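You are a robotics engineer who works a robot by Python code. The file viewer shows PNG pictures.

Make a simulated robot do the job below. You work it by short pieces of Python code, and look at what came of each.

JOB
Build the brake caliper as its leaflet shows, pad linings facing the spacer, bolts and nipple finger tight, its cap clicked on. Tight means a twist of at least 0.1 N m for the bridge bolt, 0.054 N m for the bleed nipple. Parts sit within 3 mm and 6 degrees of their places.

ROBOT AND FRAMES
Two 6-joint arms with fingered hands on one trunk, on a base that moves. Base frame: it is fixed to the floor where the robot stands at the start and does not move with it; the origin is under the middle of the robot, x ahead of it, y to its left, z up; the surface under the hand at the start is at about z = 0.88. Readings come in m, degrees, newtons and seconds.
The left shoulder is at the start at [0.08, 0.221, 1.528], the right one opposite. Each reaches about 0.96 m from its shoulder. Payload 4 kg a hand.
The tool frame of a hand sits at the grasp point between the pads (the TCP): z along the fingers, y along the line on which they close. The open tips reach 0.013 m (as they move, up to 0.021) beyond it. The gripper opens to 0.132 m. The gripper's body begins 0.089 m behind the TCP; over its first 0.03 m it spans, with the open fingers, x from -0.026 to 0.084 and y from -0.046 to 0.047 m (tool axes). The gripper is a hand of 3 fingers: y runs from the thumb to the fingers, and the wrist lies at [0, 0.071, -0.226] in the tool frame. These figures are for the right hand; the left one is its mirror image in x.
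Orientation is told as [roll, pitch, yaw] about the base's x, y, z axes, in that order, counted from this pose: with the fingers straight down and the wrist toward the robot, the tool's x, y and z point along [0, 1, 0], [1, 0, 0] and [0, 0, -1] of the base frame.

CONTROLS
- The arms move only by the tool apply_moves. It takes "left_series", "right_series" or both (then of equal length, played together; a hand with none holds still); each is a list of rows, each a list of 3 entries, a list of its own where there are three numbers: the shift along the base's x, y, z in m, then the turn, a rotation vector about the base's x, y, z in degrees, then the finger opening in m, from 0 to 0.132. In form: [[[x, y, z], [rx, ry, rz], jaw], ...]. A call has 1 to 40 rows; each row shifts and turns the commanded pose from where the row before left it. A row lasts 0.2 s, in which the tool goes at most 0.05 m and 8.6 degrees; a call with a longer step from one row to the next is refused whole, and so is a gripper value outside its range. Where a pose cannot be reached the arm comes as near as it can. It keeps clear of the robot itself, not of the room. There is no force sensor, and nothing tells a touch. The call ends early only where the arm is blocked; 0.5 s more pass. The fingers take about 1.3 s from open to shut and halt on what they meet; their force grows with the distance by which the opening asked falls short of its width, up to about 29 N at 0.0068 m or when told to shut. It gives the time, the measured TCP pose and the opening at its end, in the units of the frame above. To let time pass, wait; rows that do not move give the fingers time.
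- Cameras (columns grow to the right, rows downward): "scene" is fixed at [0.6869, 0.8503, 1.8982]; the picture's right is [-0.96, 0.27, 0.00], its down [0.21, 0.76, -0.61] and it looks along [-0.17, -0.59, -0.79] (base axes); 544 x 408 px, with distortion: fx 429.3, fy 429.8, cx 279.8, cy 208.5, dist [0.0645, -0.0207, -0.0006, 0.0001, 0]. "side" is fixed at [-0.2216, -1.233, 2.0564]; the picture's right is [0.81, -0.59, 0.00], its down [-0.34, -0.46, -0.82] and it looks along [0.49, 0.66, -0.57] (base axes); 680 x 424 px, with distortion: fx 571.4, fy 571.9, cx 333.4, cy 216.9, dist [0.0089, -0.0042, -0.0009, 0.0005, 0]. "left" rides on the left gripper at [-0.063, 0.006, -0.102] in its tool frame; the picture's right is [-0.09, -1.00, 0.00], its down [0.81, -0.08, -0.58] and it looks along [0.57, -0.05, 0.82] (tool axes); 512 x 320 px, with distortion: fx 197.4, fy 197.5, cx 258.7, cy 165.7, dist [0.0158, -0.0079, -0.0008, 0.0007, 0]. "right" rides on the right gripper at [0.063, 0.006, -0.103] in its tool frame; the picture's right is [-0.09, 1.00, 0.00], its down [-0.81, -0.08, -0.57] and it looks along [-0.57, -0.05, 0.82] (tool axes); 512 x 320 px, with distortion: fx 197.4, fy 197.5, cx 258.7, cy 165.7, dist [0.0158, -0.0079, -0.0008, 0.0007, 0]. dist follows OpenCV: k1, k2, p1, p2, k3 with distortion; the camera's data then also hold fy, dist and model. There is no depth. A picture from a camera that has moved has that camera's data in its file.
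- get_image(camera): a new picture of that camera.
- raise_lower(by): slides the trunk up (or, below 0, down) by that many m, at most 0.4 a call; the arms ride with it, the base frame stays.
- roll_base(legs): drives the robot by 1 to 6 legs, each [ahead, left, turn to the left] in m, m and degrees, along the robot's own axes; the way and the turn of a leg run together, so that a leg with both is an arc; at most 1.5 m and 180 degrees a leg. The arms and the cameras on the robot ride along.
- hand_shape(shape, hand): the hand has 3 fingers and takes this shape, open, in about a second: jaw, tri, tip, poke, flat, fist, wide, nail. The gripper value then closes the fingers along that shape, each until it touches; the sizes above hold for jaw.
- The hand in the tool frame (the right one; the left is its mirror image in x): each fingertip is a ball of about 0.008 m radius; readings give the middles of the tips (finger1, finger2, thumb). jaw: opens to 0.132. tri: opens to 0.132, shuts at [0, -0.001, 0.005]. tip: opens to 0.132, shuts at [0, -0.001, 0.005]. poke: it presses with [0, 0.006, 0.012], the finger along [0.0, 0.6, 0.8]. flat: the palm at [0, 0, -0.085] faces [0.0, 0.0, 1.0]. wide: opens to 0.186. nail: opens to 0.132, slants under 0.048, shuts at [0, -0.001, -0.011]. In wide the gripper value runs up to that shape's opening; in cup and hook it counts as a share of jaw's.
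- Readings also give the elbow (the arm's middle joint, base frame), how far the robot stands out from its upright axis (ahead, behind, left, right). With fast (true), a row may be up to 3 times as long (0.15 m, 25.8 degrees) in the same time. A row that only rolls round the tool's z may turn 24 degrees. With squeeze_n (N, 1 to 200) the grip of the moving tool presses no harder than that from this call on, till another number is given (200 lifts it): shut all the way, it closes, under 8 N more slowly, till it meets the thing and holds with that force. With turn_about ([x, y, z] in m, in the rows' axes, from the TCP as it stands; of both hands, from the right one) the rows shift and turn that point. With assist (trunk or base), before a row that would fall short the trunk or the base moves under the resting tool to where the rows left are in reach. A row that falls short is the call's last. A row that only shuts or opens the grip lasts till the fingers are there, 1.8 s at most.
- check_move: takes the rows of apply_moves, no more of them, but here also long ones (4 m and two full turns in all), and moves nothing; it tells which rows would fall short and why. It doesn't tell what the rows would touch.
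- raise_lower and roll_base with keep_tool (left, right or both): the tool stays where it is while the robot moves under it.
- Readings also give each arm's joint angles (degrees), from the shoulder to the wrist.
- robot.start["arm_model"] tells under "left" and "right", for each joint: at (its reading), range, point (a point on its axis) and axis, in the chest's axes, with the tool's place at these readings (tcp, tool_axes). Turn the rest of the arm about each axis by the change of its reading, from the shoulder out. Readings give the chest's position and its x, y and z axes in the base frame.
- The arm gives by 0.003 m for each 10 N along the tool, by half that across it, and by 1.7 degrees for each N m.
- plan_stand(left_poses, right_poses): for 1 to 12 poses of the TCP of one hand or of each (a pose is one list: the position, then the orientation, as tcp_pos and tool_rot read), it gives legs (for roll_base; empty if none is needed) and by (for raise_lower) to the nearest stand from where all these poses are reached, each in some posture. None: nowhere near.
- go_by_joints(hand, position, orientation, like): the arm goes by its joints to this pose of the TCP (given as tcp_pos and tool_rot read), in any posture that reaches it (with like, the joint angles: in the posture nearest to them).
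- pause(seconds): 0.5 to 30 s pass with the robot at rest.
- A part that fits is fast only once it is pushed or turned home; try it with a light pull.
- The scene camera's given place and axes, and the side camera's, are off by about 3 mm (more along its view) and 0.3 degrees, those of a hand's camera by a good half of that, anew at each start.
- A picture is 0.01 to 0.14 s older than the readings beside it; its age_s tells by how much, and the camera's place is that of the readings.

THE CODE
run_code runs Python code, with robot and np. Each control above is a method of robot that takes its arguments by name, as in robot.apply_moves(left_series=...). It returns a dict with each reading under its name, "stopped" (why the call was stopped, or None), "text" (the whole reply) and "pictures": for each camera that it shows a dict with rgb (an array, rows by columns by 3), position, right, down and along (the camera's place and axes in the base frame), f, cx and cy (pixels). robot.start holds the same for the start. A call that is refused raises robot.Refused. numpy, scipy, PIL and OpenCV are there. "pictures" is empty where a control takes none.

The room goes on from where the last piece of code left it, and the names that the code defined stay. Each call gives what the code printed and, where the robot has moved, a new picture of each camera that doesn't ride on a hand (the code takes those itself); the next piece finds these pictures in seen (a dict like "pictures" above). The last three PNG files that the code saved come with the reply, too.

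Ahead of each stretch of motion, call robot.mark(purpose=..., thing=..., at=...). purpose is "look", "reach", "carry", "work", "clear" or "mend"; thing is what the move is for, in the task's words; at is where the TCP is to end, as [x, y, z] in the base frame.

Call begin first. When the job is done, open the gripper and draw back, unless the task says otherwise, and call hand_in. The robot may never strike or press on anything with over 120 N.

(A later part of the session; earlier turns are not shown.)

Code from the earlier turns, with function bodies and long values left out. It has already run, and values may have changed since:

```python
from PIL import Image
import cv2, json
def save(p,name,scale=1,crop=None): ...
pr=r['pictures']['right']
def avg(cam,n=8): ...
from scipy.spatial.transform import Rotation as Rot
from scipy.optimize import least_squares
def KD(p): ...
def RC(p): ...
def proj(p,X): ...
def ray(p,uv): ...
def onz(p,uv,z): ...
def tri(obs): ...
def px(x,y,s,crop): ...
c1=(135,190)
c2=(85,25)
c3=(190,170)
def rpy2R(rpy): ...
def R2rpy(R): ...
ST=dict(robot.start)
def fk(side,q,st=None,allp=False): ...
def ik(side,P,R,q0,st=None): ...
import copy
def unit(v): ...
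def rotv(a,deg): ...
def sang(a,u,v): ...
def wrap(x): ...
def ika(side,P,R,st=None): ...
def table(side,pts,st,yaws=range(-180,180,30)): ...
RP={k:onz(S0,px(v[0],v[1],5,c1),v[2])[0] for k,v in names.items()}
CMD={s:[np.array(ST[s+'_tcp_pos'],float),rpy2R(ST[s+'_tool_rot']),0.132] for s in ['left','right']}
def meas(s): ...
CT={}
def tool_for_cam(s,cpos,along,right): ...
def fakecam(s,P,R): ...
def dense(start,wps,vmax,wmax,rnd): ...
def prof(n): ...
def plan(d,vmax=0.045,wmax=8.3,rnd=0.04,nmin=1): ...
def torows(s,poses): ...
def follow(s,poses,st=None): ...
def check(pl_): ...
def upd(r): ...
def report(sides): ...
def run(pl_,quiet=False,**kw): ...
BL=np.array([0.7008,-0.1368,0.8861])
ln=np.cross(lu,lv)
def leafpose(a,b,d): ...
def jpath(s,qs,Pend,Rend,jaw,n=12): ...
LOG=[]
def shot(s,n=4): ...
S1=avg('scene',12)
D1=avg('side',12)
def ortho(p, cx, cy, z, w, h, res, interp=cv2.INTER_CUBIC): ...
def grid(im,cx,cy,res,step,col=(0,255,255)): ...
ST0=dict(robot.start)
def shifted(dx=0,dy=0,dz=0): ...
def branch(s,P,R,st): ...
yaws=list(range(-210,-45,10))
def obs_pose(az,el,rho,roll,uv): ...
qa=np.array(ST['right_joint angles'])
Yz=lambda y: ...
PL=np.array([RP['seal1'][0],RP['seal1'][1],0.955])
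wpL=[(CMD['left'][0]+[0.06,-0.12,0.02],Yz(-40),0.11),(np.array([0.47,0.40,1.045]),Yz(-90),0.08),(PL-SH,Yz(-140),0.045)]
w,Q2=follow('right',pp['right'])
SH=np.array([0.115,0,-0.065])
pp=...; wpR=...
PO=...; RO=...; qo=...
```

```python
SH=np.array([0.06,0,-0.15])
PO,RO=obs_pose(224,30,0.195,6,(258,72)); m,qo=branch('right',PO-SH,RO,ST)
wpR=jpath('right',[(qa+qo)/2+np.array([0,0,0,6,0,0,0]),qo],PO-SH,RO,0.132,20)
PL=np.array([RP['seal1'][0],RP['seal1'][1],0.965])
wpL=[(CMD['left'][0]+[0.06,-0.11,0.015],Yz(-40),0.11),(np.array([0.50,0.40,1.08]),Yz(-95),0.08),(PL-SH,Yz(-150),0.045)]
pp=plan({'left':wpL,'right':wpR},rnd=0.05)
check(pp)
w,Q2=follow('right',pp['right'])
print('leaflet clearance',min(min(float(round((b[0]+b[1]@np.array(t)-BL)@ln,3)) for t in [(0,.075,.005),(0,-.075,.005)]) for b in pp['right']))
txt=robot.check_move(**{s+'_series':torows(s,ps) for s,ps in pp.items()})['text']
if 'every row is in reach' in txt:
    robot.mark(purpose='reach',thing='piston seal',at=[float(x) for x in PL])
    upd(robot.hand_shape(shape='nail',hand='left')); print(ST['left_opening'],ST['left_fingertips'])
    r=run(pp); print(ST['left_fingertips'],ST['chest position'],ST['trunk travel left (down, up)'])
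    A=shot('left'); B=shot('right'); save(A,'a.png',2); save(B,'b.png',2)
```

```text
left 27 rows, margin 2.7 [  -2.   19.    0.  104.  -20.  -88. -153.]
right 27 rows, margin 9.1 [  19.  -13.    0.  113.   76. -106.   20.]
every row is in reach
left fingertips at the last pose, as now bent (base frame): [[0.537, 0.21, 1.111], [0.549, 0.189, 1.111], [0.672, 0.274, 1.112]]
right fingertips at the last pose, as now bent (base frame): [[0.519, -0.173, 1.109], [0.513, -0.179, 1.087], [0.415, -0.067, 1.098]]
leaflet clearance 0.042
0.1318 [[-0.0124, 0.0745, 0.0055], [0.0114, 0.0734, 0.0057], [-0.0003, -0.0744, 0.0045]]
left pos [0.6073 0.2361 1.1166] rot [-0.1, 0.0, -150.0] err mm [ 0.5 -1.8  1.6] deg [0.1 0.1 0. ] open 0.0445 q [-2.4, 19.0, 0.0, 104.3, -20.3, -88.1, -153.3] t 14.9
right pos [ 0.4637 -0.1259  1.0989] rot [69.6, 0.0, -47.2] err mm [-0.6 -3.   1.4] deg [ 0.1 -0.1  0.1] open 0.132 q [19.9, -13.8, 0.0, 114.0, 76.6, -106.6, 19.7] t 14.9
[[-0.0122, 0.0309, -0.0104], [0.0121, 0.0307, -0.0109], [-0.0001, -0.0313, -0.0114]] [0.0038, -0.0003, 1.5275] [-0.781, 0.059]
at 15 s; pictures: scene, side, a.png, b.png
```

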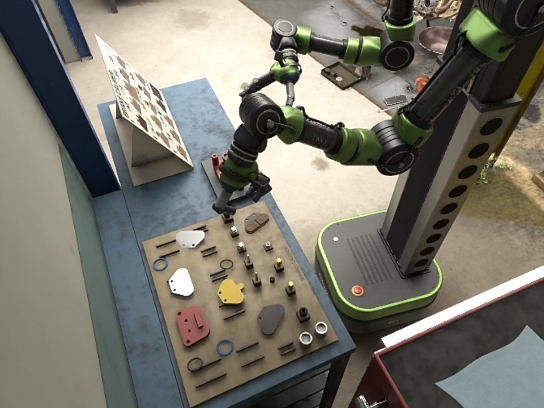

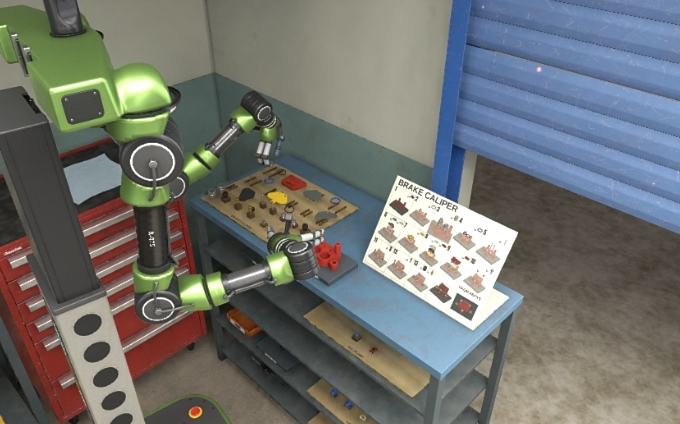

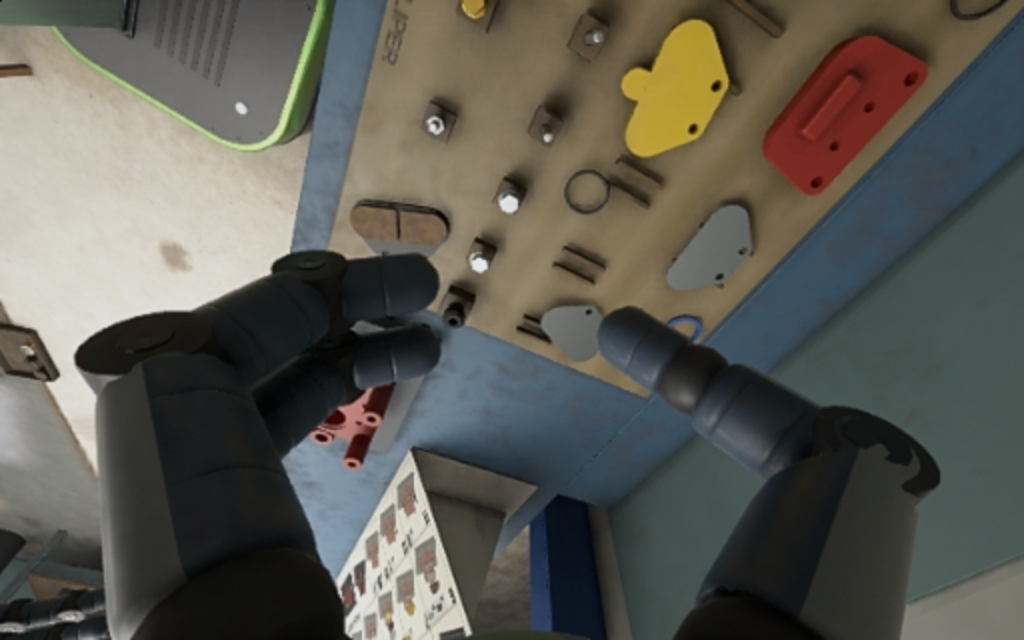

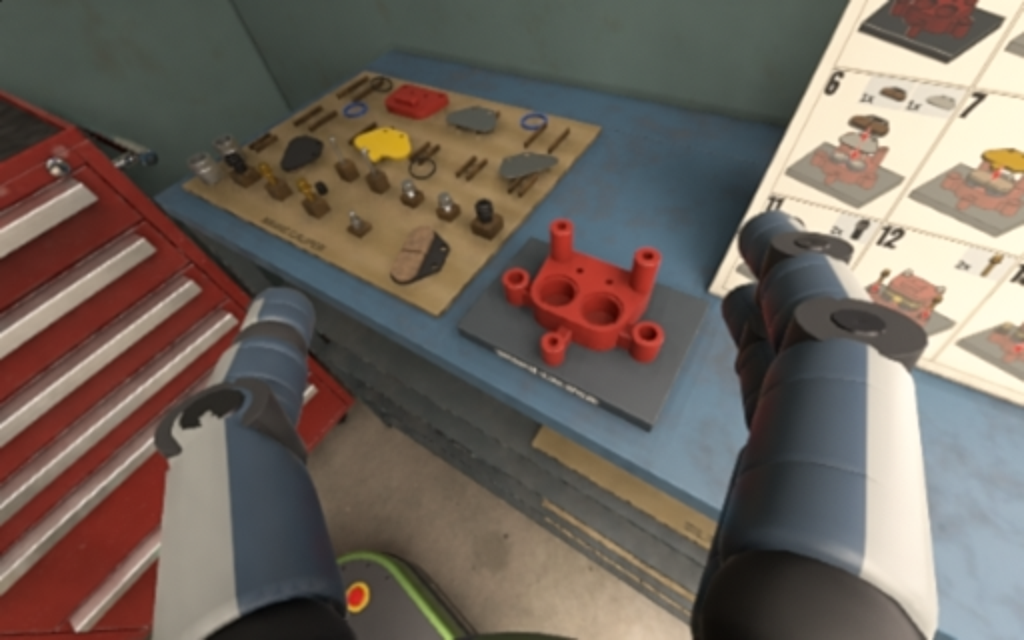

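```python
robot.mark(purpose='reach',thing='piston seal',at=[float(x) for x in PL])
r=robot.roll_base(legs=[[0.06,0,0]]); upd(r); print(r['text'])
A1=shot('left'); B1=shot('right')
r=robot.raise_lower(by=-0.15); upd(r); print(r['text'])
for s in CMD: P,R=meas(s); CMD[s]=[P,R,CMD[s][2]]
A2=shot('left',8); B2=shot('right',8); save(A2,'a.png',3); save(B2,'b.png',3)
for p in LOG:
    P,R=p['tcp']; print(p['side'],R.T@(p['position']-P),Rot.from_matrix(CT[p['side']][1].T@R.T@RC(p).T).as_rotvec(degrees=True))
```

```text
time: 16.8
left_tcp_pos: [0.6645, 0.2359, 1.1174]
left_tool_rot: [0.0, 0.1, -150.0]
left_opening: 0.0443
left_shape: nail
left_fingertips: [[-0.0122, 0.0309, -0.0104], [0.0121, 0.0307, -0.0109], [-0.0001, -0.0313, -0.0114]]
left_joint angles: [-2.4, 18.9, 0.0, 104.5, -20.3, -88.1, -153.4]
left_elbow: [0.2949, 0.2119, 1.1863]
right_tcp_pos: [0.5186, -0.1242, 1.0999]
right_tool_rot: [69.6, -0.1, -47.2]
right_opening: 0.132
right_shape: jaw
right_fingertips: [[0.0126, 0.0741, 0.0049], [-0.012, 0.0737, 0.0041], [-0.0003, -0.0754, 0.0027]]
right_joint angles: [19.9, -13.9, 0.0, 114.1, 76.6, -106.6, 19.7]
right_elbow: [0.0891, -0.2047, 1.1567]
trunk travel left (down, up): [-0.781, 0.059]
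robot x, y, heading: [0.057, -0.0029, 0.3]
stands out: [0.681, 0.29, 0.316, 0.374]
chest position: [0.0599, -0.0008, 1.529]
chest axes: [[1.0, 0.0, -0.0001], [0.0, 1.0, 0.0], [0.0001, 0.0, 1.0]]
time: 19.0
left_tcp_pos: [0.6669, 0.2367, 0.9666]
left_tool_rot: [-0.1, 0.0, -150.0]
left_opening: 0.0443
left_shape: nail
left_fingertips: [[-0.0122, 0.0309, -0.0104], [0.0121, 0.0307, -0.0109], [-0.0001, -0.0313, -0.0114]]
left_joint angles: [-2.4, 19.0, 0.0, 104.5, -20.3, -88.3, -153.4]
left_elbow: [0.3005, 0.2124, 1.038]
right_tcp_pos: [0.5211, -0.124, 0.9498]
right_tool_rot: [69.5, 0.0, -47.2]
right_opening: 0.132
right_shape: jaw
right_fingertips: [[0.0126, 0.0741, 0.0049], [-0.012, 0.0737, 0.0041], [-0.0003, -0.0754, 0.0027]]
right_joint angles: [19.8, -13.9, 0.0, 114.2, 76.7, -106.5, 19.8]
right_elbow: [0.0884, -0.2033, 1.0069]
trunk travel left (down, up): [-0.631, 0.209]
robot x, y, heading: [0.0571, -0.0029, 0.3]
stands out: [0.684, 0.29, 0.316, 0.373]
chest position: [0.0622, 0.0005, 1.3787]
chest axes: [[1.0, 0.0, -0.0023], [0.0, 1.0, 0.0001], [0.0023, -0.0001, 1.0]]
right [ 0.0628  0.0065 -0.1028] [-0.1807 -0.1176 -0.0348]
right [ 0.0628  0.0055 -0.1005] [-0.2439  0.1362 -0.1456]
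left [-0.0629  0.0046 -0.1029] [ 0.0311  0.0132 -0.1527]
right [ 0.0633  0.0022 -0.1012] [-0.3652  0.0618 -0.0286]
left [-0.0643  0.005  -0.1021] [ 0.0779  0.1021 -0.2508]
right [ 0.063   0.0053 -0.1   ] [-0.2256 -0.021  -0.0167]
left [-0.0623  0.005  -0.1022] [ 0.0093 -0.0037 -0.2272]
right [ 0.0619  0.0068 -0.1017] [-0.1902  0.0347 -0.0188]
at 19 s; pictures: scene, side, a.png, b.png
```

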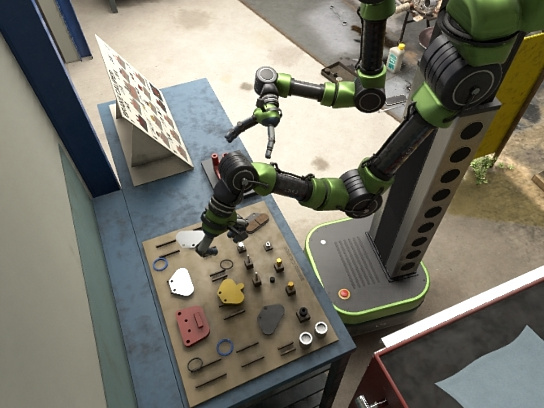

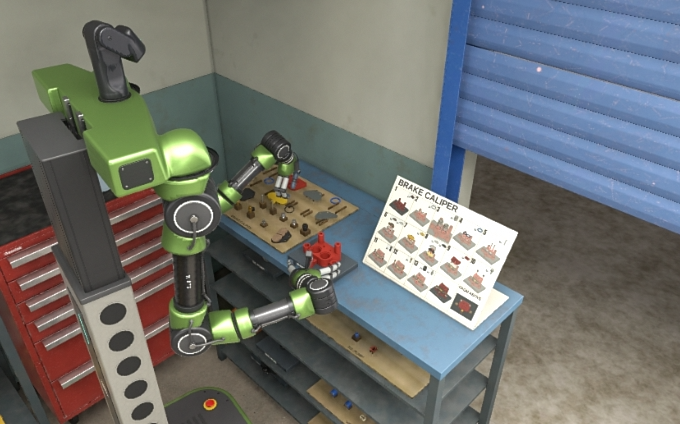

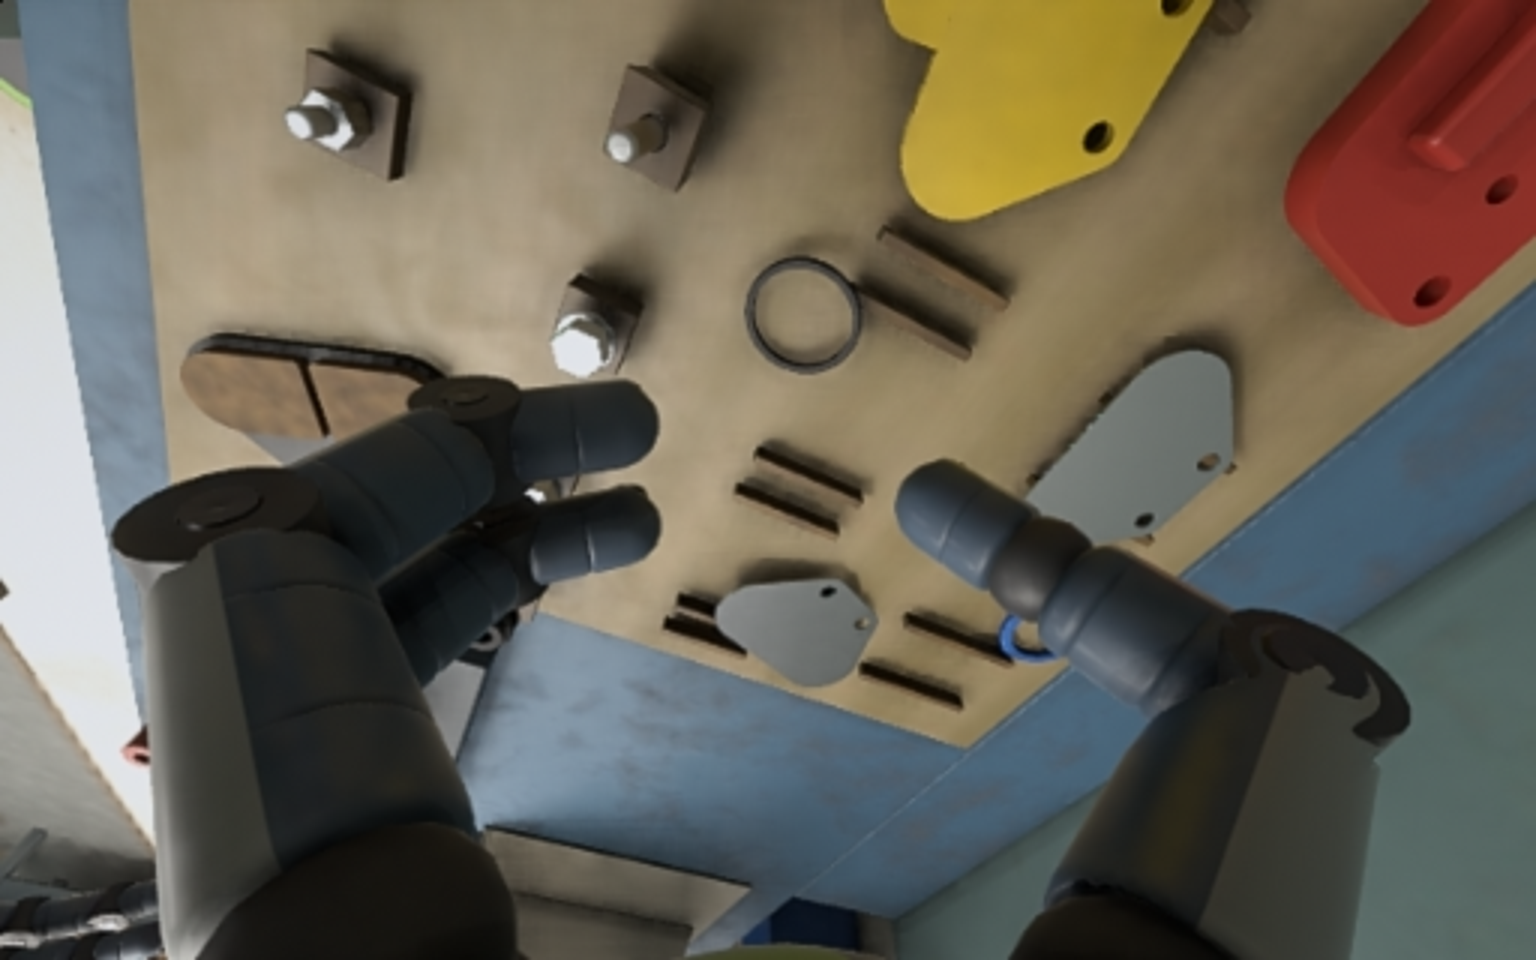

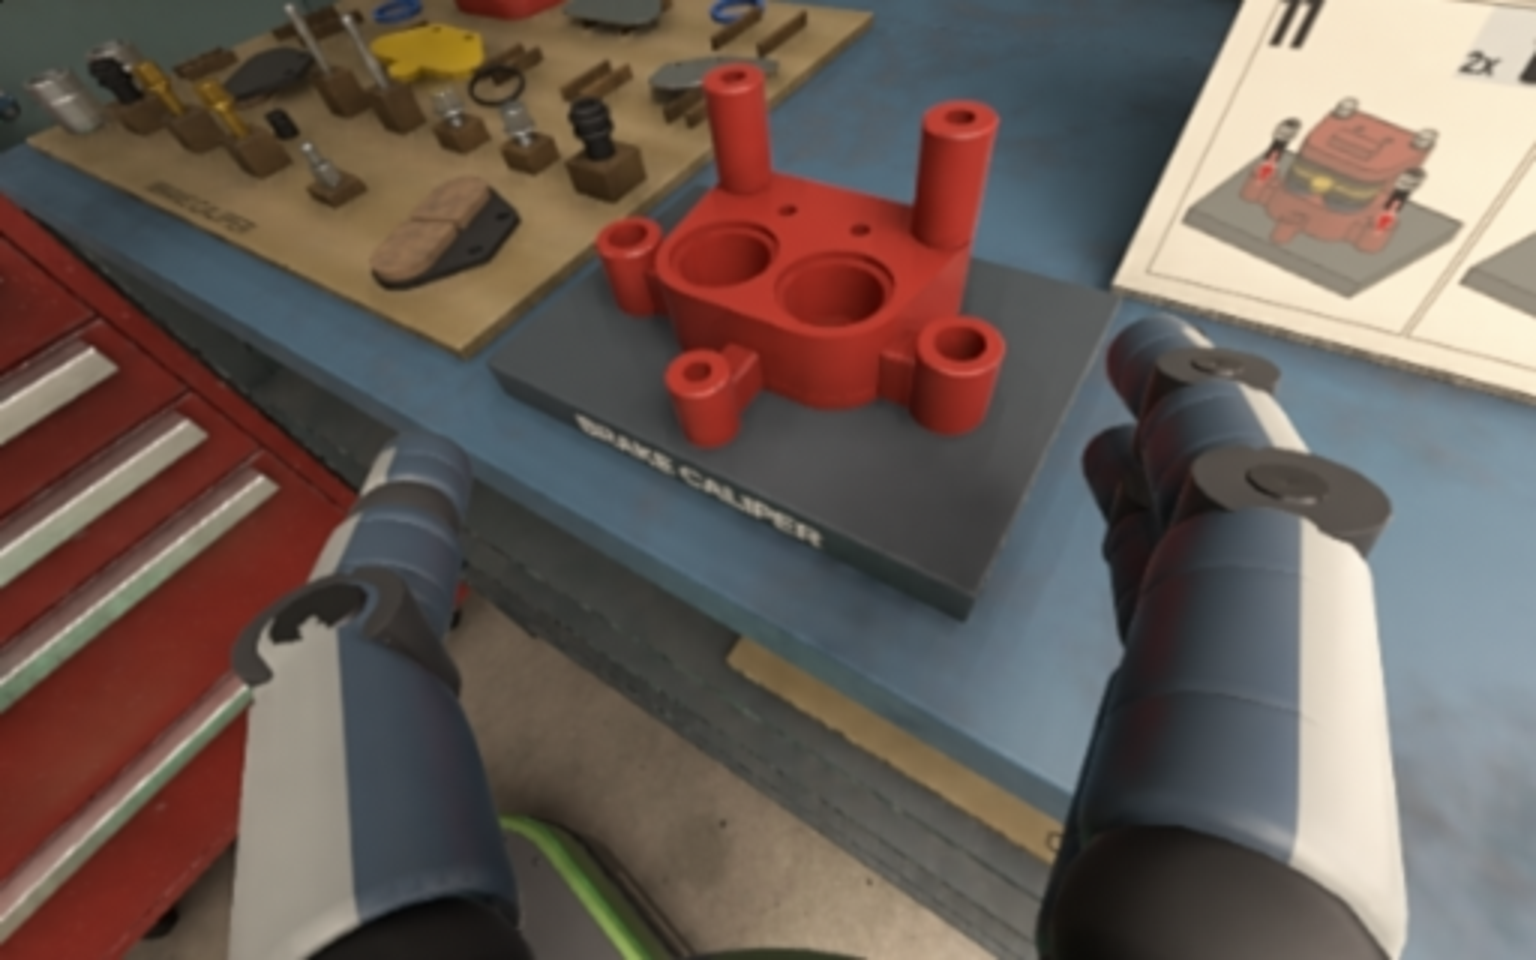

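```python
def shot(s,n=4):
    ps=[]
    for i in range(n):
        r=robot.get_image(camera=s); ps.append(r['pictures'][s])
    if 'left_tcp_pos' in r: upd(r)
    p=dict(ps[-1]); p['f32']=np.mean([q['rgb'].astype(np.float32) for q in ps],0); p['rgb']=np.clip(p['f32']+.5,0,255).astype(np.uint8)
    p['tcp']=meas(s); p['cmd']=copy.deepcopy(CMD[s]); p['side']=s; p['open']=ST[s+'_opening']; p['tips']=ST[s+'_fingertips']; p['shape']=ST[s+'_shape']; LOG.append(p); p['i']=len(LOG)-1; return p
r=robot.get_image(camera='left'); print(r.keys()); print(r['text'])
for i in range(3):
    p=shot('left',1); P,R=p['tcp']; print(p['position'],P,R.T@(p['position']-P),p['age_s'])
def toolcam(s):
    return fakecam(s,np.zeros(3),np.eye(3))
def planeview(p,o,eu,ev,w,h,res):
    nx,ny=int(round(w/res)),int(round(h/res)); J,I=np.meshgrid(np.arange(nx),np.arange(ny))
    X=np.array(o)+np.outer((J.ravel()-nx/2)*res,eu)+np.outer((ny/2-I.ravel())*res,ev)
    uv=proj(p,X).astype(np.float32)
    return cv2.remap(p['rgb'],uv[:,0].reshape(ny,nx),uv[:,1].reshape(ny,nx),cv2.INTER_CUBIC)
def gam(im,g=0.6): return (255*(im/255.)**g).astype(np.uint8)
tc=toolcam('left'); tc['rgb']=A2['rgb']
im=gam(planeview(tc,[-0.006,0,-0.035],[0,1,0],[0,0,-1],0.2,0.1,0.000125))
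for y in range(-10,11):
    for z in range(-8,2):
        cv2.drawMarker(im,(int(800+y*80),int(400+(z*10+35)*8)),(0,255,255) if (y and z) else (255,0,0),cv2.MARKER_CROSS,7,1)
save(im,'a.png')
def onplane(p,uv,o,n):
    v=ray(p,uv); c=np.array(p['position']); t=((np.array(o)-c)@n)/(v@n); return c+v*t[:,None]
for nm,uv,x in [('f1 tip',(620,424),-.012),('f1 dist joint disc',(462,398),-.022),('f1 mid disc',(218,508),-.026),('f2 tip',(624,526),.012),('th tip',(935,503),0),('th dist',(1040,570),0),('th mid disc',(1300,660),-.014)]:
    print(nm,onplane(tc,px(*uv,3,(0,0)),[x,0,0],np.array([1.,0,0])))
```

```text
dict_keys(['stopped', 'text', 'taken', 'pictures'])
taken
[0.6315 0.288  1.0689] [0.6669 0.2367 0.9666] [-0.0623  0.005  -0.1022] 0.025
[0.6315 0.288  1.0689] [0.6669 0.2367 0.9666] [-0.0623  0.005  -0.1022] 0.025
[0.6315 0.288  1.0689] [0.6669 0.2367 0.9666] [-0.0623  0.005  -0.1022] 0.025
f1 tip [[-0.012   0.0292 -0.0109]]
f1 dist joint disc [[-0.022   0.0474 -0.0251]]
f1 mid disc [[-0.026   0.0544 -0.0576]]
f2 tip [[ 0.012   0.0303 -0.0088]]
th tip [[-0.     -0.029  -0.0102]]
th dist [[ 0.     -0.0428 -0.0276]]
th mid disc [[-0.014  -0.0571 -0.0567]]
at 19 s; pictures: a.png
```

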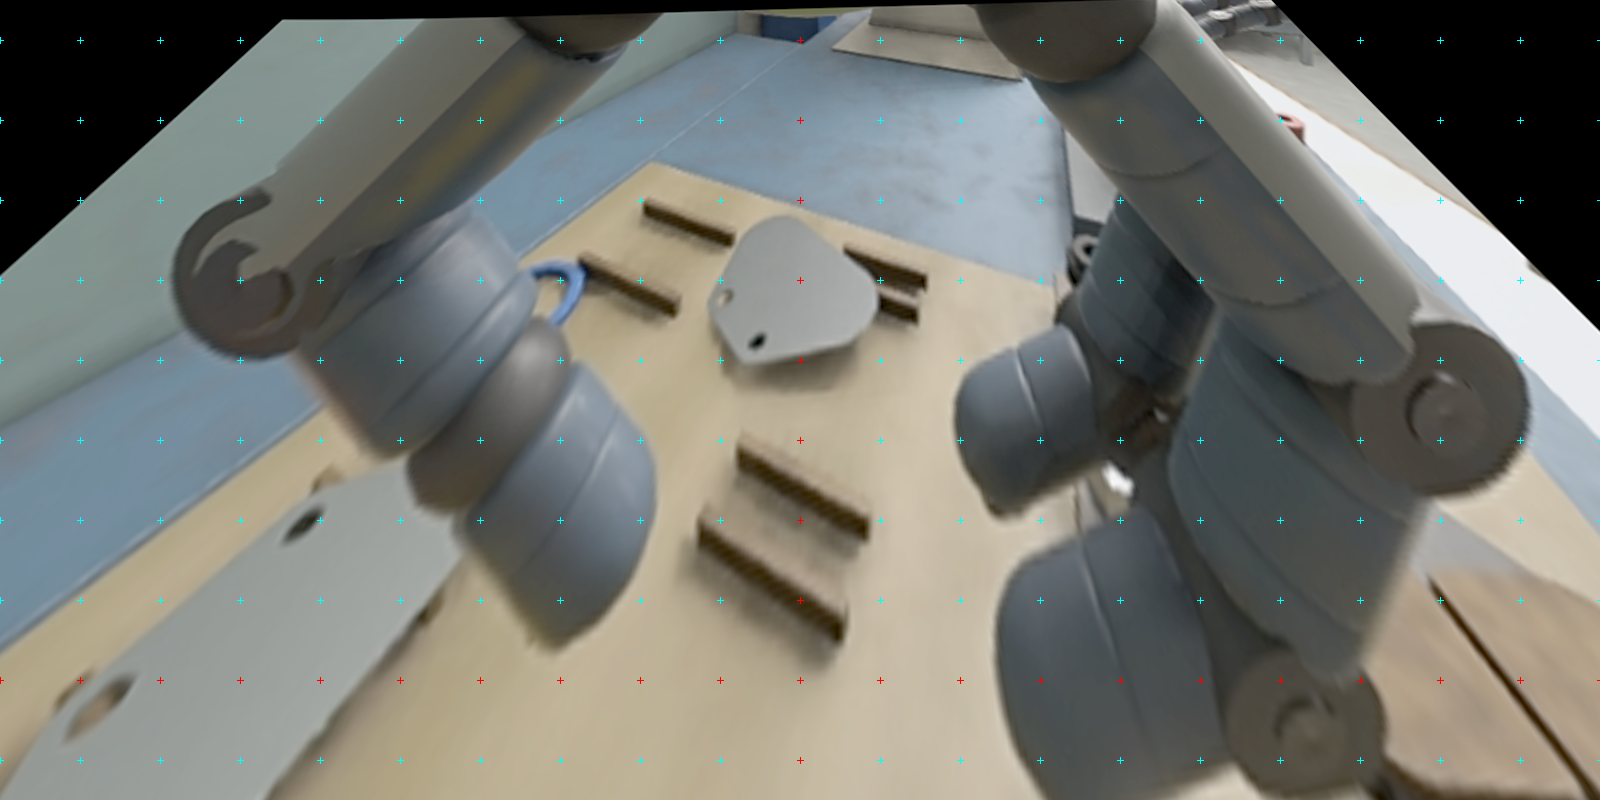

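```python
for p in [A,A1,A2,B,B1,B2]: print(p['position'],p['right'],p['down'],p['along'],p['tcp'][0])
save(gam(A1['rgb'],.8),'a.png',3)
ims=[grid(ortho(p,0.66,0.24,0.886,0.2,0.2,0.00025),0.66,0.24,0.00025,0.02) for p in (A,A1,A2,S1)]
save(np.vstack([np.hstack(ims[:2]),np.hstack(ims[2:])]),'b.png')
```

```text
[0.572  0.2881 1.2196] [ 0.8158  0.5783 -0.0001] [ 0.4737 -0.6681  0.5738] [ 0.3318 -0.4682 -0.819 ] [0.6073 0.2361 1.1166]
[0.6279 0.289  1.2195] [0.8145 0.5802 0.0018] [ 0.474  -0.6671  0.5747] [ 0.3346 -0.4673 -0.8184] [0.6645 0.2359 1.1174]
[0.6315 0.288  1.0689] [ 0.8153  0.5791 -0.0011] [ 0.4746 -0.6672  0.5741] [ 0.3317 -0.4686 -0.8187] [0.6669 0.2367 0.9666]
[ 0.4118 -0.177   1.1935] [ 0.6526 -0.7526 -0.0865] [-0.6565 -0.5049 -0.5604] [ 0.3781  0.4225 -0.8237] [ 0.4637 -0.1259  1.0989]
[ 0.4694 -0.1767  1.1938] [ 0.6532 -0.7523 -0.0861] [-0.6551 -0.5045 -0.5625] [ 0.3798  0.4238 -0.8223] [ 0.5186 -0.1242  1.0999]
[ 0.4717 -0.179   1.0434] [ 0.6527 -0.7527 -0.0869] [-0.6562 -0.5041 -0.5614] [ 0.3788  0.4235 -0.823 ] [ 0.5211 -0.124   0.9498]
at 19 s; pictures: a.png, b.png
```

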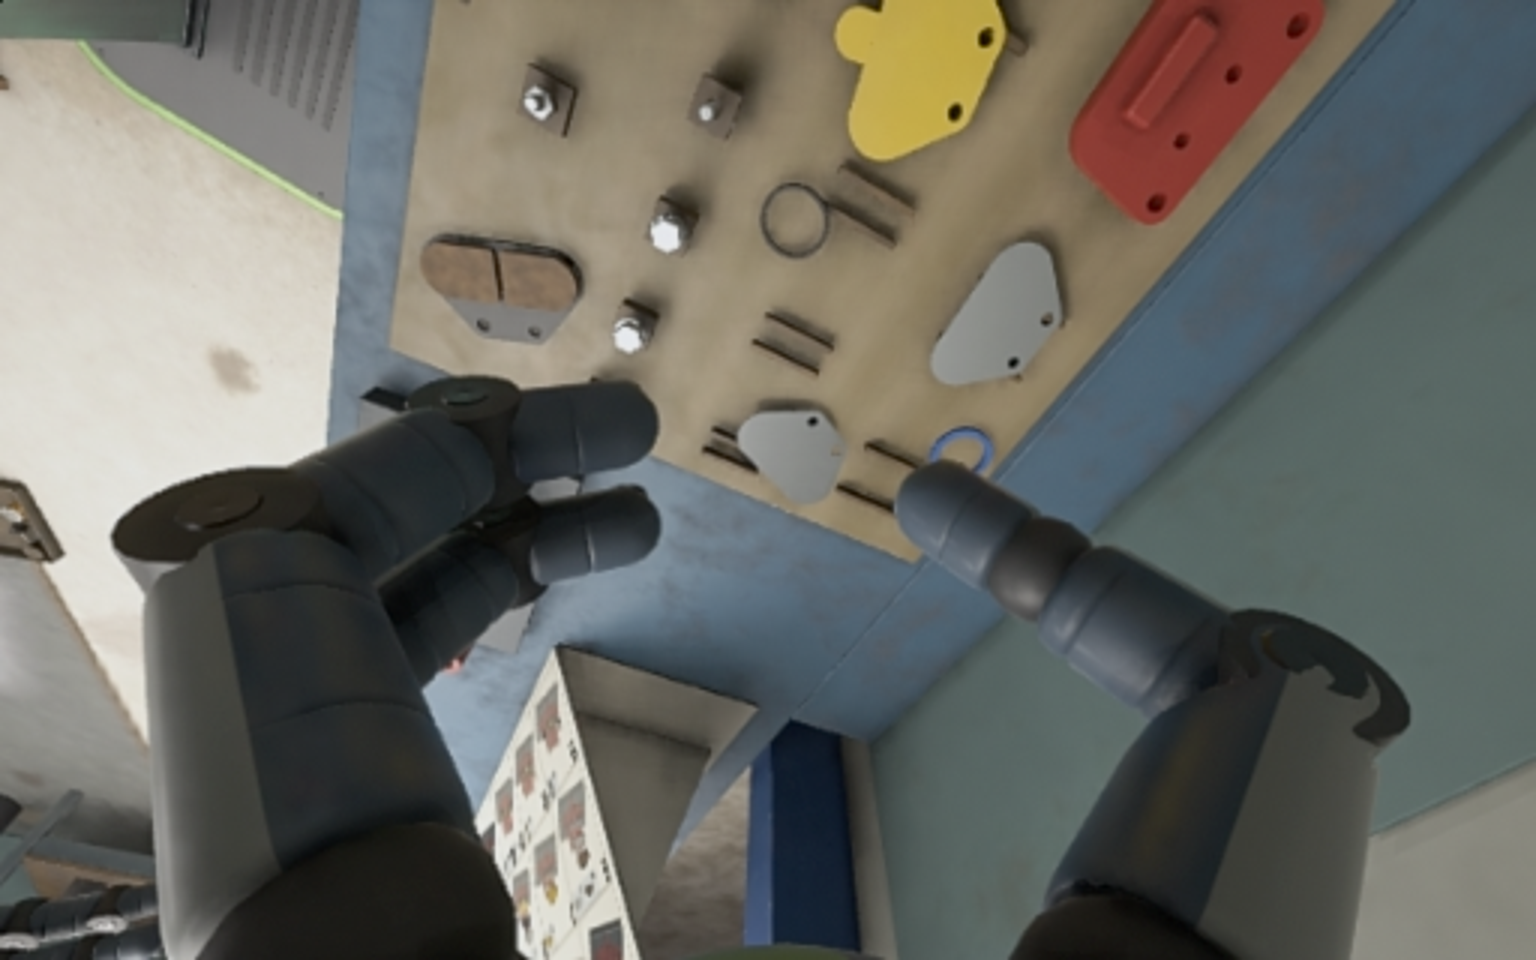

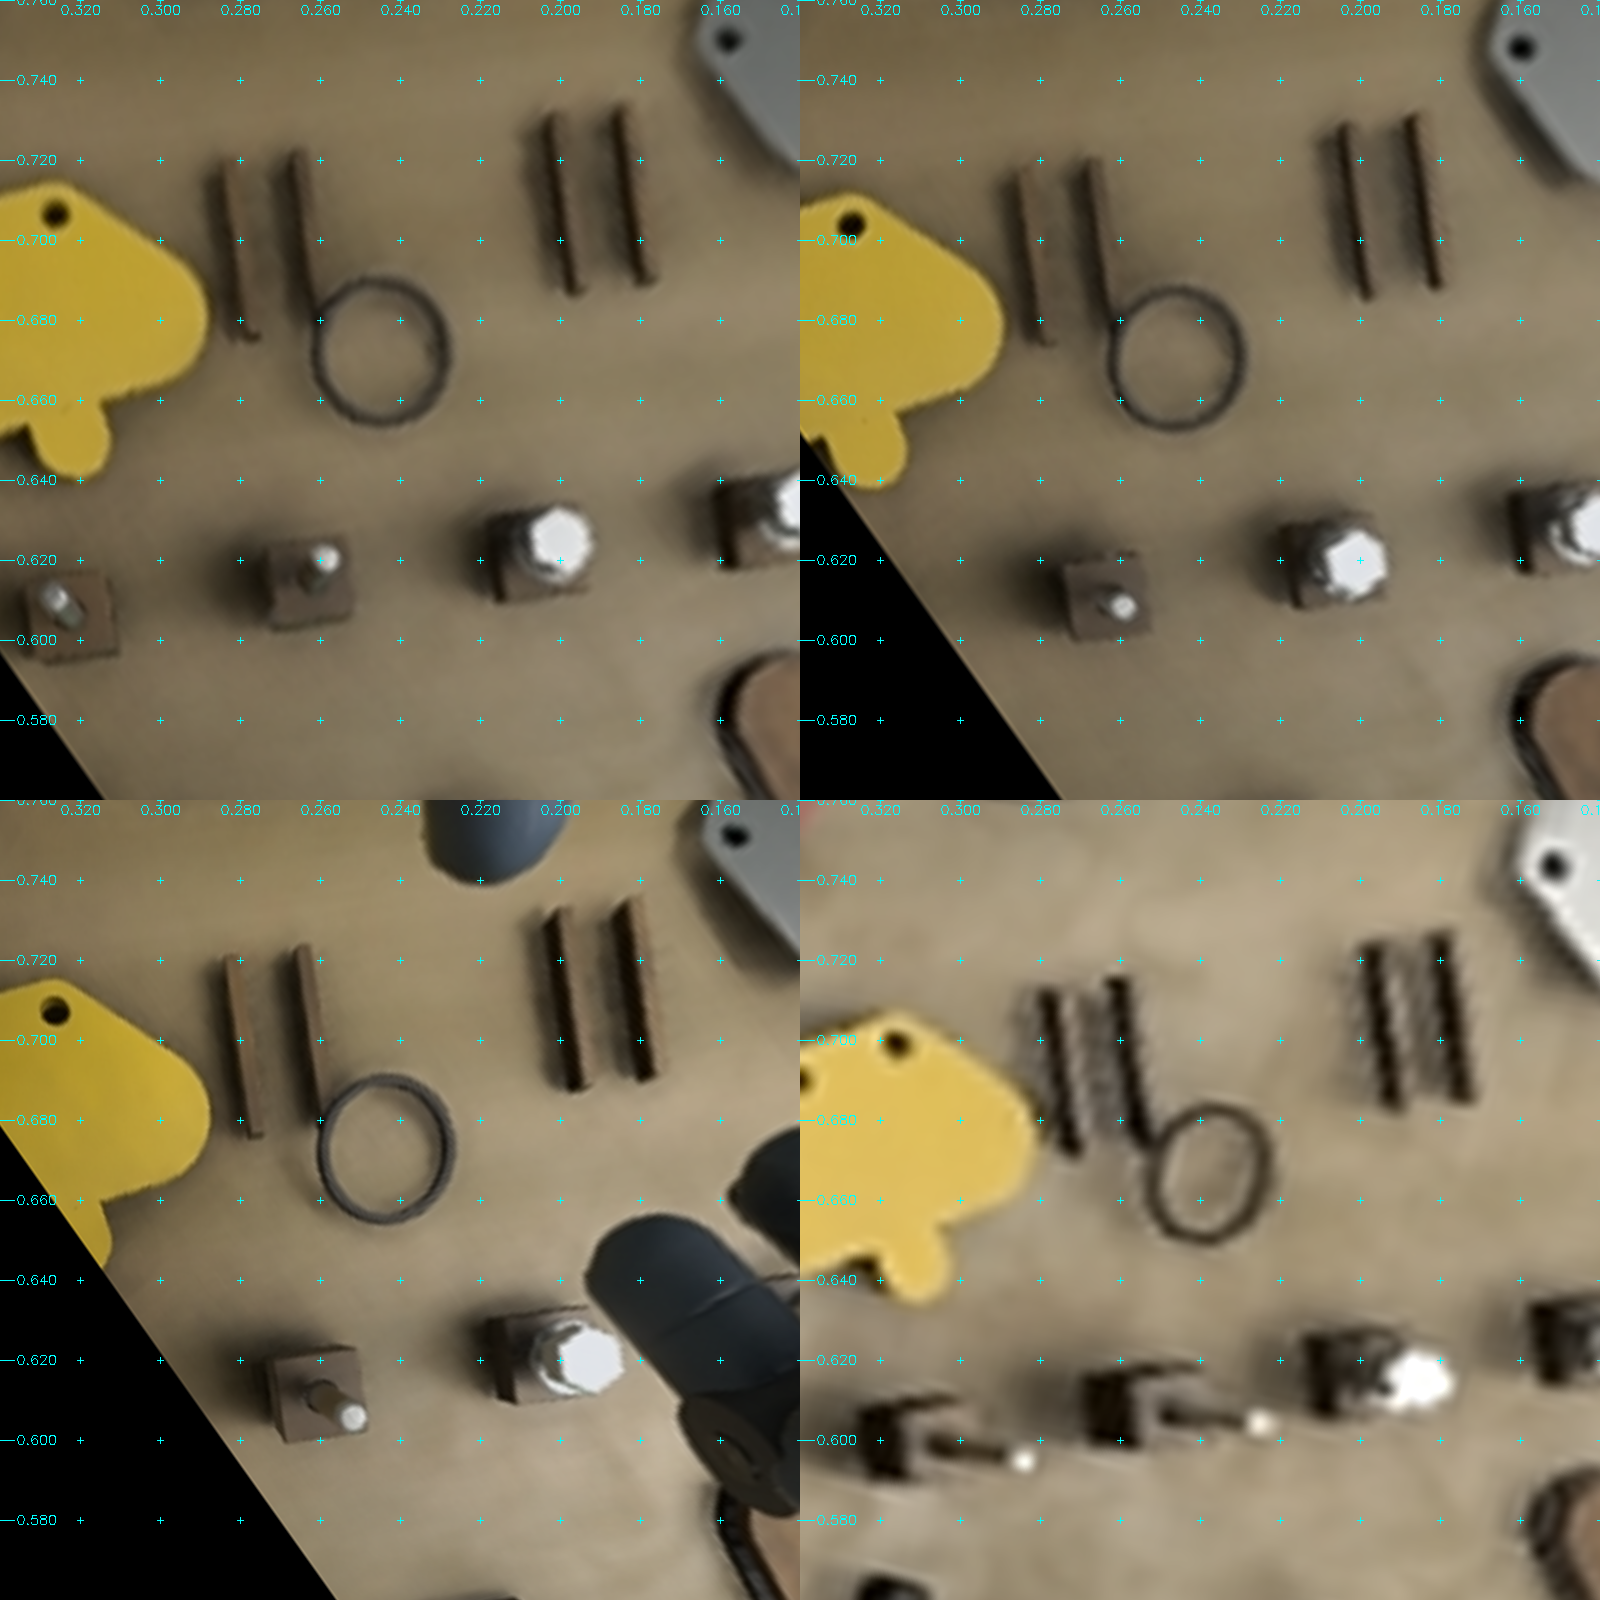

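```python
pr['side']='right'; S1['side']='scene'; D1['side']='side'
OB={}
def add(p,s,crop,d):
    for k,v in d.items(): OB.setdefault(k,[]).append((p,px(v[0],v[1],s,crop)))
add(A2,3,(0,0),dict(sp1=(1098,136),brc1=(1430,293),brm1=(1501,190),s2a=(1209,461),s2b=(1144,521),s1a=(828,591),s1b=(862,623),pin1=(620,147),bolt2=(579,347),nipt=(299,121),matF=(966,747)))
add(A1,3,(0,0),dict(sp1=(954,111),sp2=(986,37),brc1=(1156,203),brm1=(1182,141),brm2=(1233,74),brc2=(1298,25),s2a=(1047,319),s2b=(1013,362),s1a=(812,421),s1b=(836,453),pin1=(705,111),bolt2=(665,233),bolt1=(627,336),nipt=(534,103),p1a=(483,325),p1b=(534,332),matN=(391,349),matF=(912,562)))
add(A,2,(0,0),dict(sp1=(693,129),sp2=(717,85),brc1=(817,181),brm1=(835,146),brm2=(870,107),brc2=(911,77),s2a=(743,250),s2b=(719,277),s1a=(592,315),pin1=(548,137),pin2=(592,39),bolt2=(508,201),bolt1=(478,263),nipt=(433,127),post1=(371,419),post2=(353,463),ear2=(322,437),matF=(648,396)))
add(B2,3,(0,0),dict(post1=(735,77),post2=(960,117),ph1=(788,211),ph2=(860,230),ear1=(629,234),ear2=(960,342),nb=(698,372),bore1=(723,254),bore2=(835,287),plNL=(490,363),plNR=(970,597),plFR=(1120,295),matN=(464,353),matF=(874,13),mat3=(24,141),pin1=(347,19),pin2=(290,8),nipt=(307,146),p1a=(475,250),p1b=(502,218)))
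add(B,2,(0,0),dict(post1=(561,227),post2=(648,257),ph1=(580,271),ph2=(611,282),ear1=(515,276),ear2=(647,334),nb=(553,342),bore1=(557,292),bore2=(601,309),plNL=(459,322),plNR=(652,420),plFR=(708,300),matN=(437,317),matF=(602,126),mat3=(181,185),mat4=(361,72)))
add(pr,2,(0,0),dict(post1=(507,260),post2=(550,409),ph2=(516,330),ear1=(394,187),ear2=(484,402),nb=(371,328),bore1=(435,279),bore2=(464,349),plNL=(260,127),plFR=(611,386),plNR=(424,421),matN=(240,32)))
add(S1,6,c2,dict(post1=(828,887),post2=(776,783),ear1=(929,943),ear2=(846,780),nb=(964,853),bore1=(897,886),bore2=(868,831),plNL=(1058,990),ph2=(818,853)))
add(S1,5,c1,dict(matN=(643,55),mat3=(1019,747),matF=(37,262),sp1=(425,513),sp2=(452,551),brc1=(222,617),brm1=(255,653),brm2=(272,704),brc2=(264,757),s2a=(197,499),s2b=(183,456),s1a=(292,274),s1b=(243,275),pin1=(566,326),pin2=(607,414),bolt1=(493,195),bolt2=(531,272),p1a=(595,122),p1b=(558,150)))
add(D1,7,c3,dict(matN=(652,582),mat3=(75,198),matF=(1184,267),post1=(918,443),post2=(1037,517),ear1=(819,524),ear2=(1010,648),nb=(844,632),bore1=(882,556),bore2=(945,596),plNL=(688,600),ph1=(940,533),ph2=(985,560),plNR=(968,790),plFR=(1176,655)))
add(D1,8,(190,158),dict(mat4=(684,42)))
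def moved(p,d):
    # d: shift (m) and turn (rad) in the camera's own axes
    M=RC(p).T; q=dict(p); M2=M@Rot.from_rotvec(d[3:]).as_matrix()
    q.update(position=np.array(p['position'])+M@d[:3],right=M2[:,0],down=M2[:,1],along=M2[:,2]); return q
def BA(OB):
    pics=[]; 
    for v in OB.values():
        for p,uv in v:
            if not any(p is q for q in pics): pics.append(p)
    ks=list(OB); X0=np.array([tri(OB[k])[0] for k in ks]); n=len(pics)
    per=[[(j,uv) for j,k in enumerate(ks) for p,uv in OB[k] if p is q] for q in pics]
    def un(x): return {'left':x[:6]*1e-3,'right':x[6:12]*1e-3},x[12:12+6*n].reshape(n,6)*1e-3,X0+x[12+6*n:].reshape(-1,3)*1e-3
    def cams(x):
        m,d,X=un(x); return [moved(p,d[i]+m.get(p['side'],0)) for i,p in enumerate(pics)]
    def f(x):
        m,d,X=un(x); o=[]
        for c,pe in zip(cams(x),per): o.append(((proj(c,X[[j for j,_ in pe]])-np.array([u for _,u in pe]))/0.35).ravel())
        for s in m: o.append(m[s]/np.r_[[.0015]*3,[.003]*3])
        for i,p in enumerate(pics): o.append(d[i]/(np.r_[[.0007]*3,[.0017]*3] if p['side'] in m else np.r_[[.004]*3,[.005]*3]))
        return np.concatenate(o)
    s=least_squares(f,np.zeros(12+6*n+3*len(ks)),loss='soft_l1',f_scale=2.)
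    m,d,X=un(s.x); return m,d,dict(zip(ks,X)),pics,cams(s.x),s
MNT,dd,PT,pics,cams,sol=BA(OB)
for s in MNT: print(s,MNT[s][:3]*1e3,np.degrees(MNT[s][3:]))
for p,d in zip(pics,dd): print(p['side'],d[:3]*1e3,np.degrees(d[3:]))
ADJ={id(p):c for p,c in zip(pics,cams)}
for k in PT: print(k,PT[k],[np.round(proj(ADJ[id(p)],PT[k])[0]-uv,1).tolist() for p,uv in OB[k]])
```

```text
left [ 0.3605 -1.0198 -0.7249] [-0.1439 -0.0056  0.032 ]
right [-0.0461  0.7488  1.0538] [-0.2466  0.0612  0.1572]
left [-0.3064 -0.5813 -0.962 ] [-0.0336  0.045  -0.0012]
left [0.158  0.8043 0.3013] [-0.0303  0.0001  0.0323]
left [ 0.2231 -0.3845  0.3558] [ 0.0205 -0.047  -0.0206]
scene [-1.1047  0.105  -4.2061] [-0.1987 -0.0725 -0.174 ]
right [-0.6148 -0.1006  0.6928] [ 0.0192 -0.0386 -0.0368]
right [ 0.9356  0.0352 -0.6027] [-0.0569  0.065  -0.0041]
side [1.4598 0.4738 3.2042] [-0.0059  0.0065  0.1968]
right [-0.2281  0.2263  0.1501] [-0.0291 -0.0045  0.096 ]
sp1 [0.7021 0.326  0.8964] [[-0.1, 0.0], [0.1, 0.2], [0.1, -0.4], [0.0, -0.1]]
brc1 [0.8091 0.3557 0.8983] [[0.1, -0.3], [-0.1, 0.1], [-0.3, 0.4], [-0.2, 0.1]]
brm1 [0.7961 0.3783 0.8982] [[0.0, 0.1], [-0.1, 0.0], [0.0, -0.3], [-0.2, -0.1]]
s2a [0.8128 0.2877 0.8955] [[-0.1, 0.2], [0.0, -0.1], [0.1, 0.1], [0.3, 0.3]]
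s2b [0.8173 0.2593 0.8951] [[-0.1, -0.1], [-0.0, 0.3], [0.3, -0.2], [0.1, -0.1]]
s1a [0.7471 0.1618 0.8926] [[0.2, 0.4], [0.3, 0.2], [-1.4, -1.7], [-0.0, 0.2]]
s1b [0.7746 0.151  0.887 ] [[-0.2, 0.3], [-0.0, -0.6], [-0.4, 0.2]]
pin1 [0.6123 0.2642 0.9401] [[-0.0, -0.3], [0.2, 0.5], [-0.4, 0.0], [0.1, -0.2], [-0.2, 0.2]]
bolt2 [0.6202 0.2081 0.9098] [[-0.3, -0.3], [0.1, 0.2], [0.3, 0.5], [0.1, 0.5]]
nipt [0.5478 0.2212 0.9118] [[0.2, 0.2], [-0.8, -0.2], [0.2, -0.3], [-0.1, -0.1]]
matF [0.8832 0.1091 0.8851] [[-0.0, -0.1], [0.7, -0.1], [-0.6, 0.3], [-0.1, -0.1], [-0.2, 0.2], [-0.1, -0.2], [0.1, 0.0]]
sp2 [0.6932 0.3524 0.8998] [[0.1, -0.1], [-0.1, 0.1], [-0.1, -0.0]]
brm2 [0.7917 0.4061 0.8986] [[0.1, 0.1], [-0.2, -0.3], [-0.3, -0.2]]
brc2 [0.798  0.4317 0.8983] [[-0.1, -0.1], [0.2, 0.2], [0.2, 0.1]]
bolt1 [0.6285 0.1503 0.9081] [[-0.1, 0.3], [0.2, -0.1], [0.4, 0.2]]
p1a [0.5598 0.1016 0.8903] [[0.0, 0.1], [-0.0, 0.0], [0.1, 0.0]]
p1b [0.5842 0.1146 0.8897] [[-0.0, -0.3], [0.4, -0.2], [0.4, -0.2]]
matN [0.519  0.0539 0.8834] [[-0.0, -0.8], [-0.3, 0.0], [0.9, -0.5], [0.1, 0.1], [0.1, -0.2], [-0.1, 0.0]]
pin2 [0.6026 0.3184 0.9402] [[0.3, 0.0], [-0.2, 0.3], [0.1, -0.5]]
post1 [ 0.6218 -0.0206  0.9612] [[0.3, -0.0], [-0.3, -0.0], [0.6, -0.1], [-0.1, -0.0], [-0.1, -0.3], [0.1, 0.6]]
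post2 [ 0.6331 -0.0952  0.9611] [[-0.1, 0.3], [0.1, 0.2], [-0.2, -0.4], [0.1, -0.0], [0.3, 0.2], [-0.1, 0.1]]
ear2 [ 0.5959 -0.1248  0.9243] [[0.1, 0.1], [-0.1, 0.3], [0.2, -0.5], [-0.1, 0.1], [0.0, 0.3], [-0.2, -0.1]]
ph1 [ 0.6153 -0.0455  0.9281] [[-0.0, -0.1], [-0.0, -0.1], [0.0, 0.4]]
ph2 [ 0.6197 -0.0733  0.9283] [[0.5, -0.1], [-0.8, -0.1], [-0.0, 0.0], [0.2, 0.2], [-0.2, 0.3]]
ear1 [ 0.5781 -0.0019  0.9247] [[-0.5, -0.2], [0.5, 0.5], [0.1, 0.0], [-0.1, 0.2], [0.1, 0.1]]
nb [ 0.5458 -0.0694  0.9213] [[0.1, 0.2], [-0.0, -0.3], [-0.2, -0.3], [-0.3, -1.9], [0.1, -0.1]]
bore1 [ 0.5858 -0.0425  0.9271] [[0.0, 0.1], [-0.1, -0.6], [-0.1, 0.0], [-0.1, -0.0], [0.2, 0.3]]
bore2 [ 0.5922 -0.0833  0.9275] [[-0.3, 0.2], [-0.0, -0.3], [0.2, 0.3], [0.0, 0.1], [0.3, 0.2]]
plNL [0.5186 0.0211 0.8966] [[0.2, -0.2], [-0.3, 1.6], [0.0, -0.0], [-0.2, -0.0], [-0.2, -0.6]]
plNR [ 0.545  -0.1641  0.8971] [[0.5, -0.4], [-0.1, 1.8], [-0.8, -0.9], [0.1, -0.5]]
plFR [ 0.6749 -0.1446  0.8984] [[-0.3, 0.1], [0.2, 1.0], [0.4, 0.3], [-0.2, -1.1]]
mat3 [0.4486 0.5181 0.8855] [[0.3, -0.1], [-0.5, 0.3], [0.1, -0.1], [0.3, -0.4]]
mat4 [0.8162 0.5873 0.8782] [[0.4, -0.2], [-0.5, 0.1]]
at 19 s; pictures: none, as the robot has not moved
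```

```python
from scipy.ndimage import map_coordinates, gaussian_filter
def cam(p):
    if id(p) in ADJ: return ADJ[id(p)]
    return moved(p,MNT[p['side']]) if p['side'] in MNT else p
def circ(c,r,n=(0,0,1),a=None,N=48):
    n=unit(n); e1=unit(np.cross([0,1,0],n)); e2=np.cross(n,e1)
    t=np.radians(a) if a is not None else np.linspace(0,2*np.pi,N,endpoint=False)
    return np.array(c)+r*(np.outer(np.cos(t),e1)+np.outer(np.sin(t),e2))
def view(p,center,half,s,curves=(),g=0.8,pts=()):
    # enlarged crop round a 3-D point (or pixel) with curves drawn on it
    uv=proj(p,center)[0] if len(center)==3 else np.array(center)
    hw,hh=(half,half) if np.isscalar(half) else half
    x0,y0=int(round(uv[0]-hw)),int(round(uv[1]-hh))
    im=np.array(Image.fromarray(p['rgb']).crop((x0,y0,x0+2*hw,y0+2*hh)).resize((2*hw*s,2*hh*s),Image.BICUBIC)); im=np.ascontiguousarray(gam(im,g))
    cols=[(0,255,0),(0,255,255),(255,255,0),(255,0,255),(255,128,0),(255,255,255)]
    for i,C in enumerate(curves):
        for u in (proj(p,C)-[x0,y0]+.5)*s-.5: cv2.circle(im,(int(round(u[0]*4)),int(round(u[1]*4))),4,cols[i%6],-1,cv2.LINE_AA,2)
    for u in pts: cv2.drawMarker(im,tuple(int(round(t)) for t in (np.array(u)-[x0,y0]+.5)*s-.5),(255,0,0),cv2.MARKER_CROSS,5,1)
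    cv2.putText(im,'%d,%d x%d'%(x0,y0,s),(3,14),0,.5,(255,255,255),1)
    return im
def tile(ims,n=None):
    n=n or len(ims); h=max(i.shape[0] for i in ims); w=max(i.shape[1] for i in ims)
    ims=[np.pad(i,((0,h-i.shape[0]),(0,w-i.shape[1]),(0,0))) for i in ims]; ims+=[np.zeros_like(ims[0])]*(-len(ims)%n)
    return np.vstack([np.hstack(ims[i:i+n]) for i in range(0,len(ims),n)])
def profiles(p,uv,nr,w,st=0.25):
    t=np.arange(-w,w+1e-6,st); G=uv[:,None,:]+t[None,:,None]*nr[:,None,:]
    im=p.get('f32',p['rgb']).astype(np.float32)
    V=np.stack([cv2.remap(im[...,k],G[...,0].astype(np.float32),G[...,1].astype(np.float32),cv2.INTER_CUBIC) for k in range(3)],-1)
    return t,V
def findedge(p,C,w,mode,closed=True):
    uv=proj(p,C); T=(np.roll(uv,-1,0)-np.roll(uv,1,0)) if closed else np.gradient(uv,axis=0)
    nr=np.c_[T[:,1],-T[:,0]]; nr/=np.linalg.norm(nr,axis=1)[:,None]+1e-12
    if closed and np.sum((uv-uv.mean(0))*nr)<0: nr=-nr
    t,V=profiles(p,uv,nr,w+1.5)
    from scipy.ndimage import gaussian_filter1d as g1
    if mode=='dark': S=g1(V.mean(2),3.5,axis=1,order=2)*16
    elif mode=='light': S=-g1(V.mean(2),3.5,axis=1,order=2)*16
    elif mode=='any': S=np.linalg.norm(g1(V,2,axis=1,order=1),axis=2)*4/1.7
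    else: S=g1(V@np.array(mode,float),2,axis=1,order=1)*4
    S[:,np.abs(t)>w]=-1e3; i=np.clip(S.argmax(1),1,len(t)-2); k=np.arange(len(i))
    a,b,c=S[k,i-1],S[k,i],S[k,i+1]; ok=(a>-900)&(c>-900)
    d=t[i]+np.where(ok,0.25*0.5*(a-c)/np.minimum(a-2*b+c,-1e-6),0)
    return uv+d[:,None]*nr,nr,np.where(ok,b,0)
def fitm(model,x0,sig,ws=(4,2.5,1.5),thr=3,show=True):
    # model(x) -> list of (picture, 3-D points, mode, closed, mask or None)
    x0=np.array(x0,float); sig=np.array(sig,float); x=x0.copy()
    for w in ws:
        M=model(x); E=[findedge(p,C,w,mode,cl) for p,C,mode,cl,mk in M]
        W=[(e[2]>thr)*(1 if m[4] is None else m[4]) for e,m in zip(E,M)]
        def f(z):
            o=[np.sum((proj(m[0],m[1])-e[0])*e[1],1)*wt/0.4 for m,e,wt in zip(model(x0+z*sig),E,W)]
            return np.concatenate(o+[z])
        s=least_squares(f,(x-x0)/sig,loss='cauchy',f_scale=1.); x=x0+s.x*sig
    rr=s.fun[:-len(x)]*0.4; rr=rr[rr!=0]
    if show: print('n',len(rr),'median px %.2f'%np.median(np.abs(rr)),'sd',np.sqrt(np.diag(np.linalg.inv(s.jac.T@s.jac+1e-9*np.eye(len(x)))))*sig*2)
    return x,[e[0][wt>0] for e,wt in zip(E,W)]
ps=[cam(p) for p in (A,A1,A2,B,B2,S1)]
def ringmodel(ps,mode='dark'):
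    return lambda x:[(p,circ(x[:3],x[3],(x[4],x[5],1)),mode,True,None) for p in ps]
x,E=fitm(ringmodel(ps),[0.671,0.245,0.890,0.017,-0.1,-0.25],[.005,.005,.005,.002,.3,.3]); print(x)
SEAL1=x
save(tile([view(p,x[:3],30,8,[circ(x[:3],x[3],(x[4],x[5],1))]) for p in ps],3),'a.png')
```

```text
n 287 median px 0.17 sd [0.0002 0.0002 0.0003 0.0001 0.0302 0.0198]
[ 0.6703  0.2468  0.8909  0.0165 -0.1168 -0.1935]
at 19 s; pictures: a.png
```

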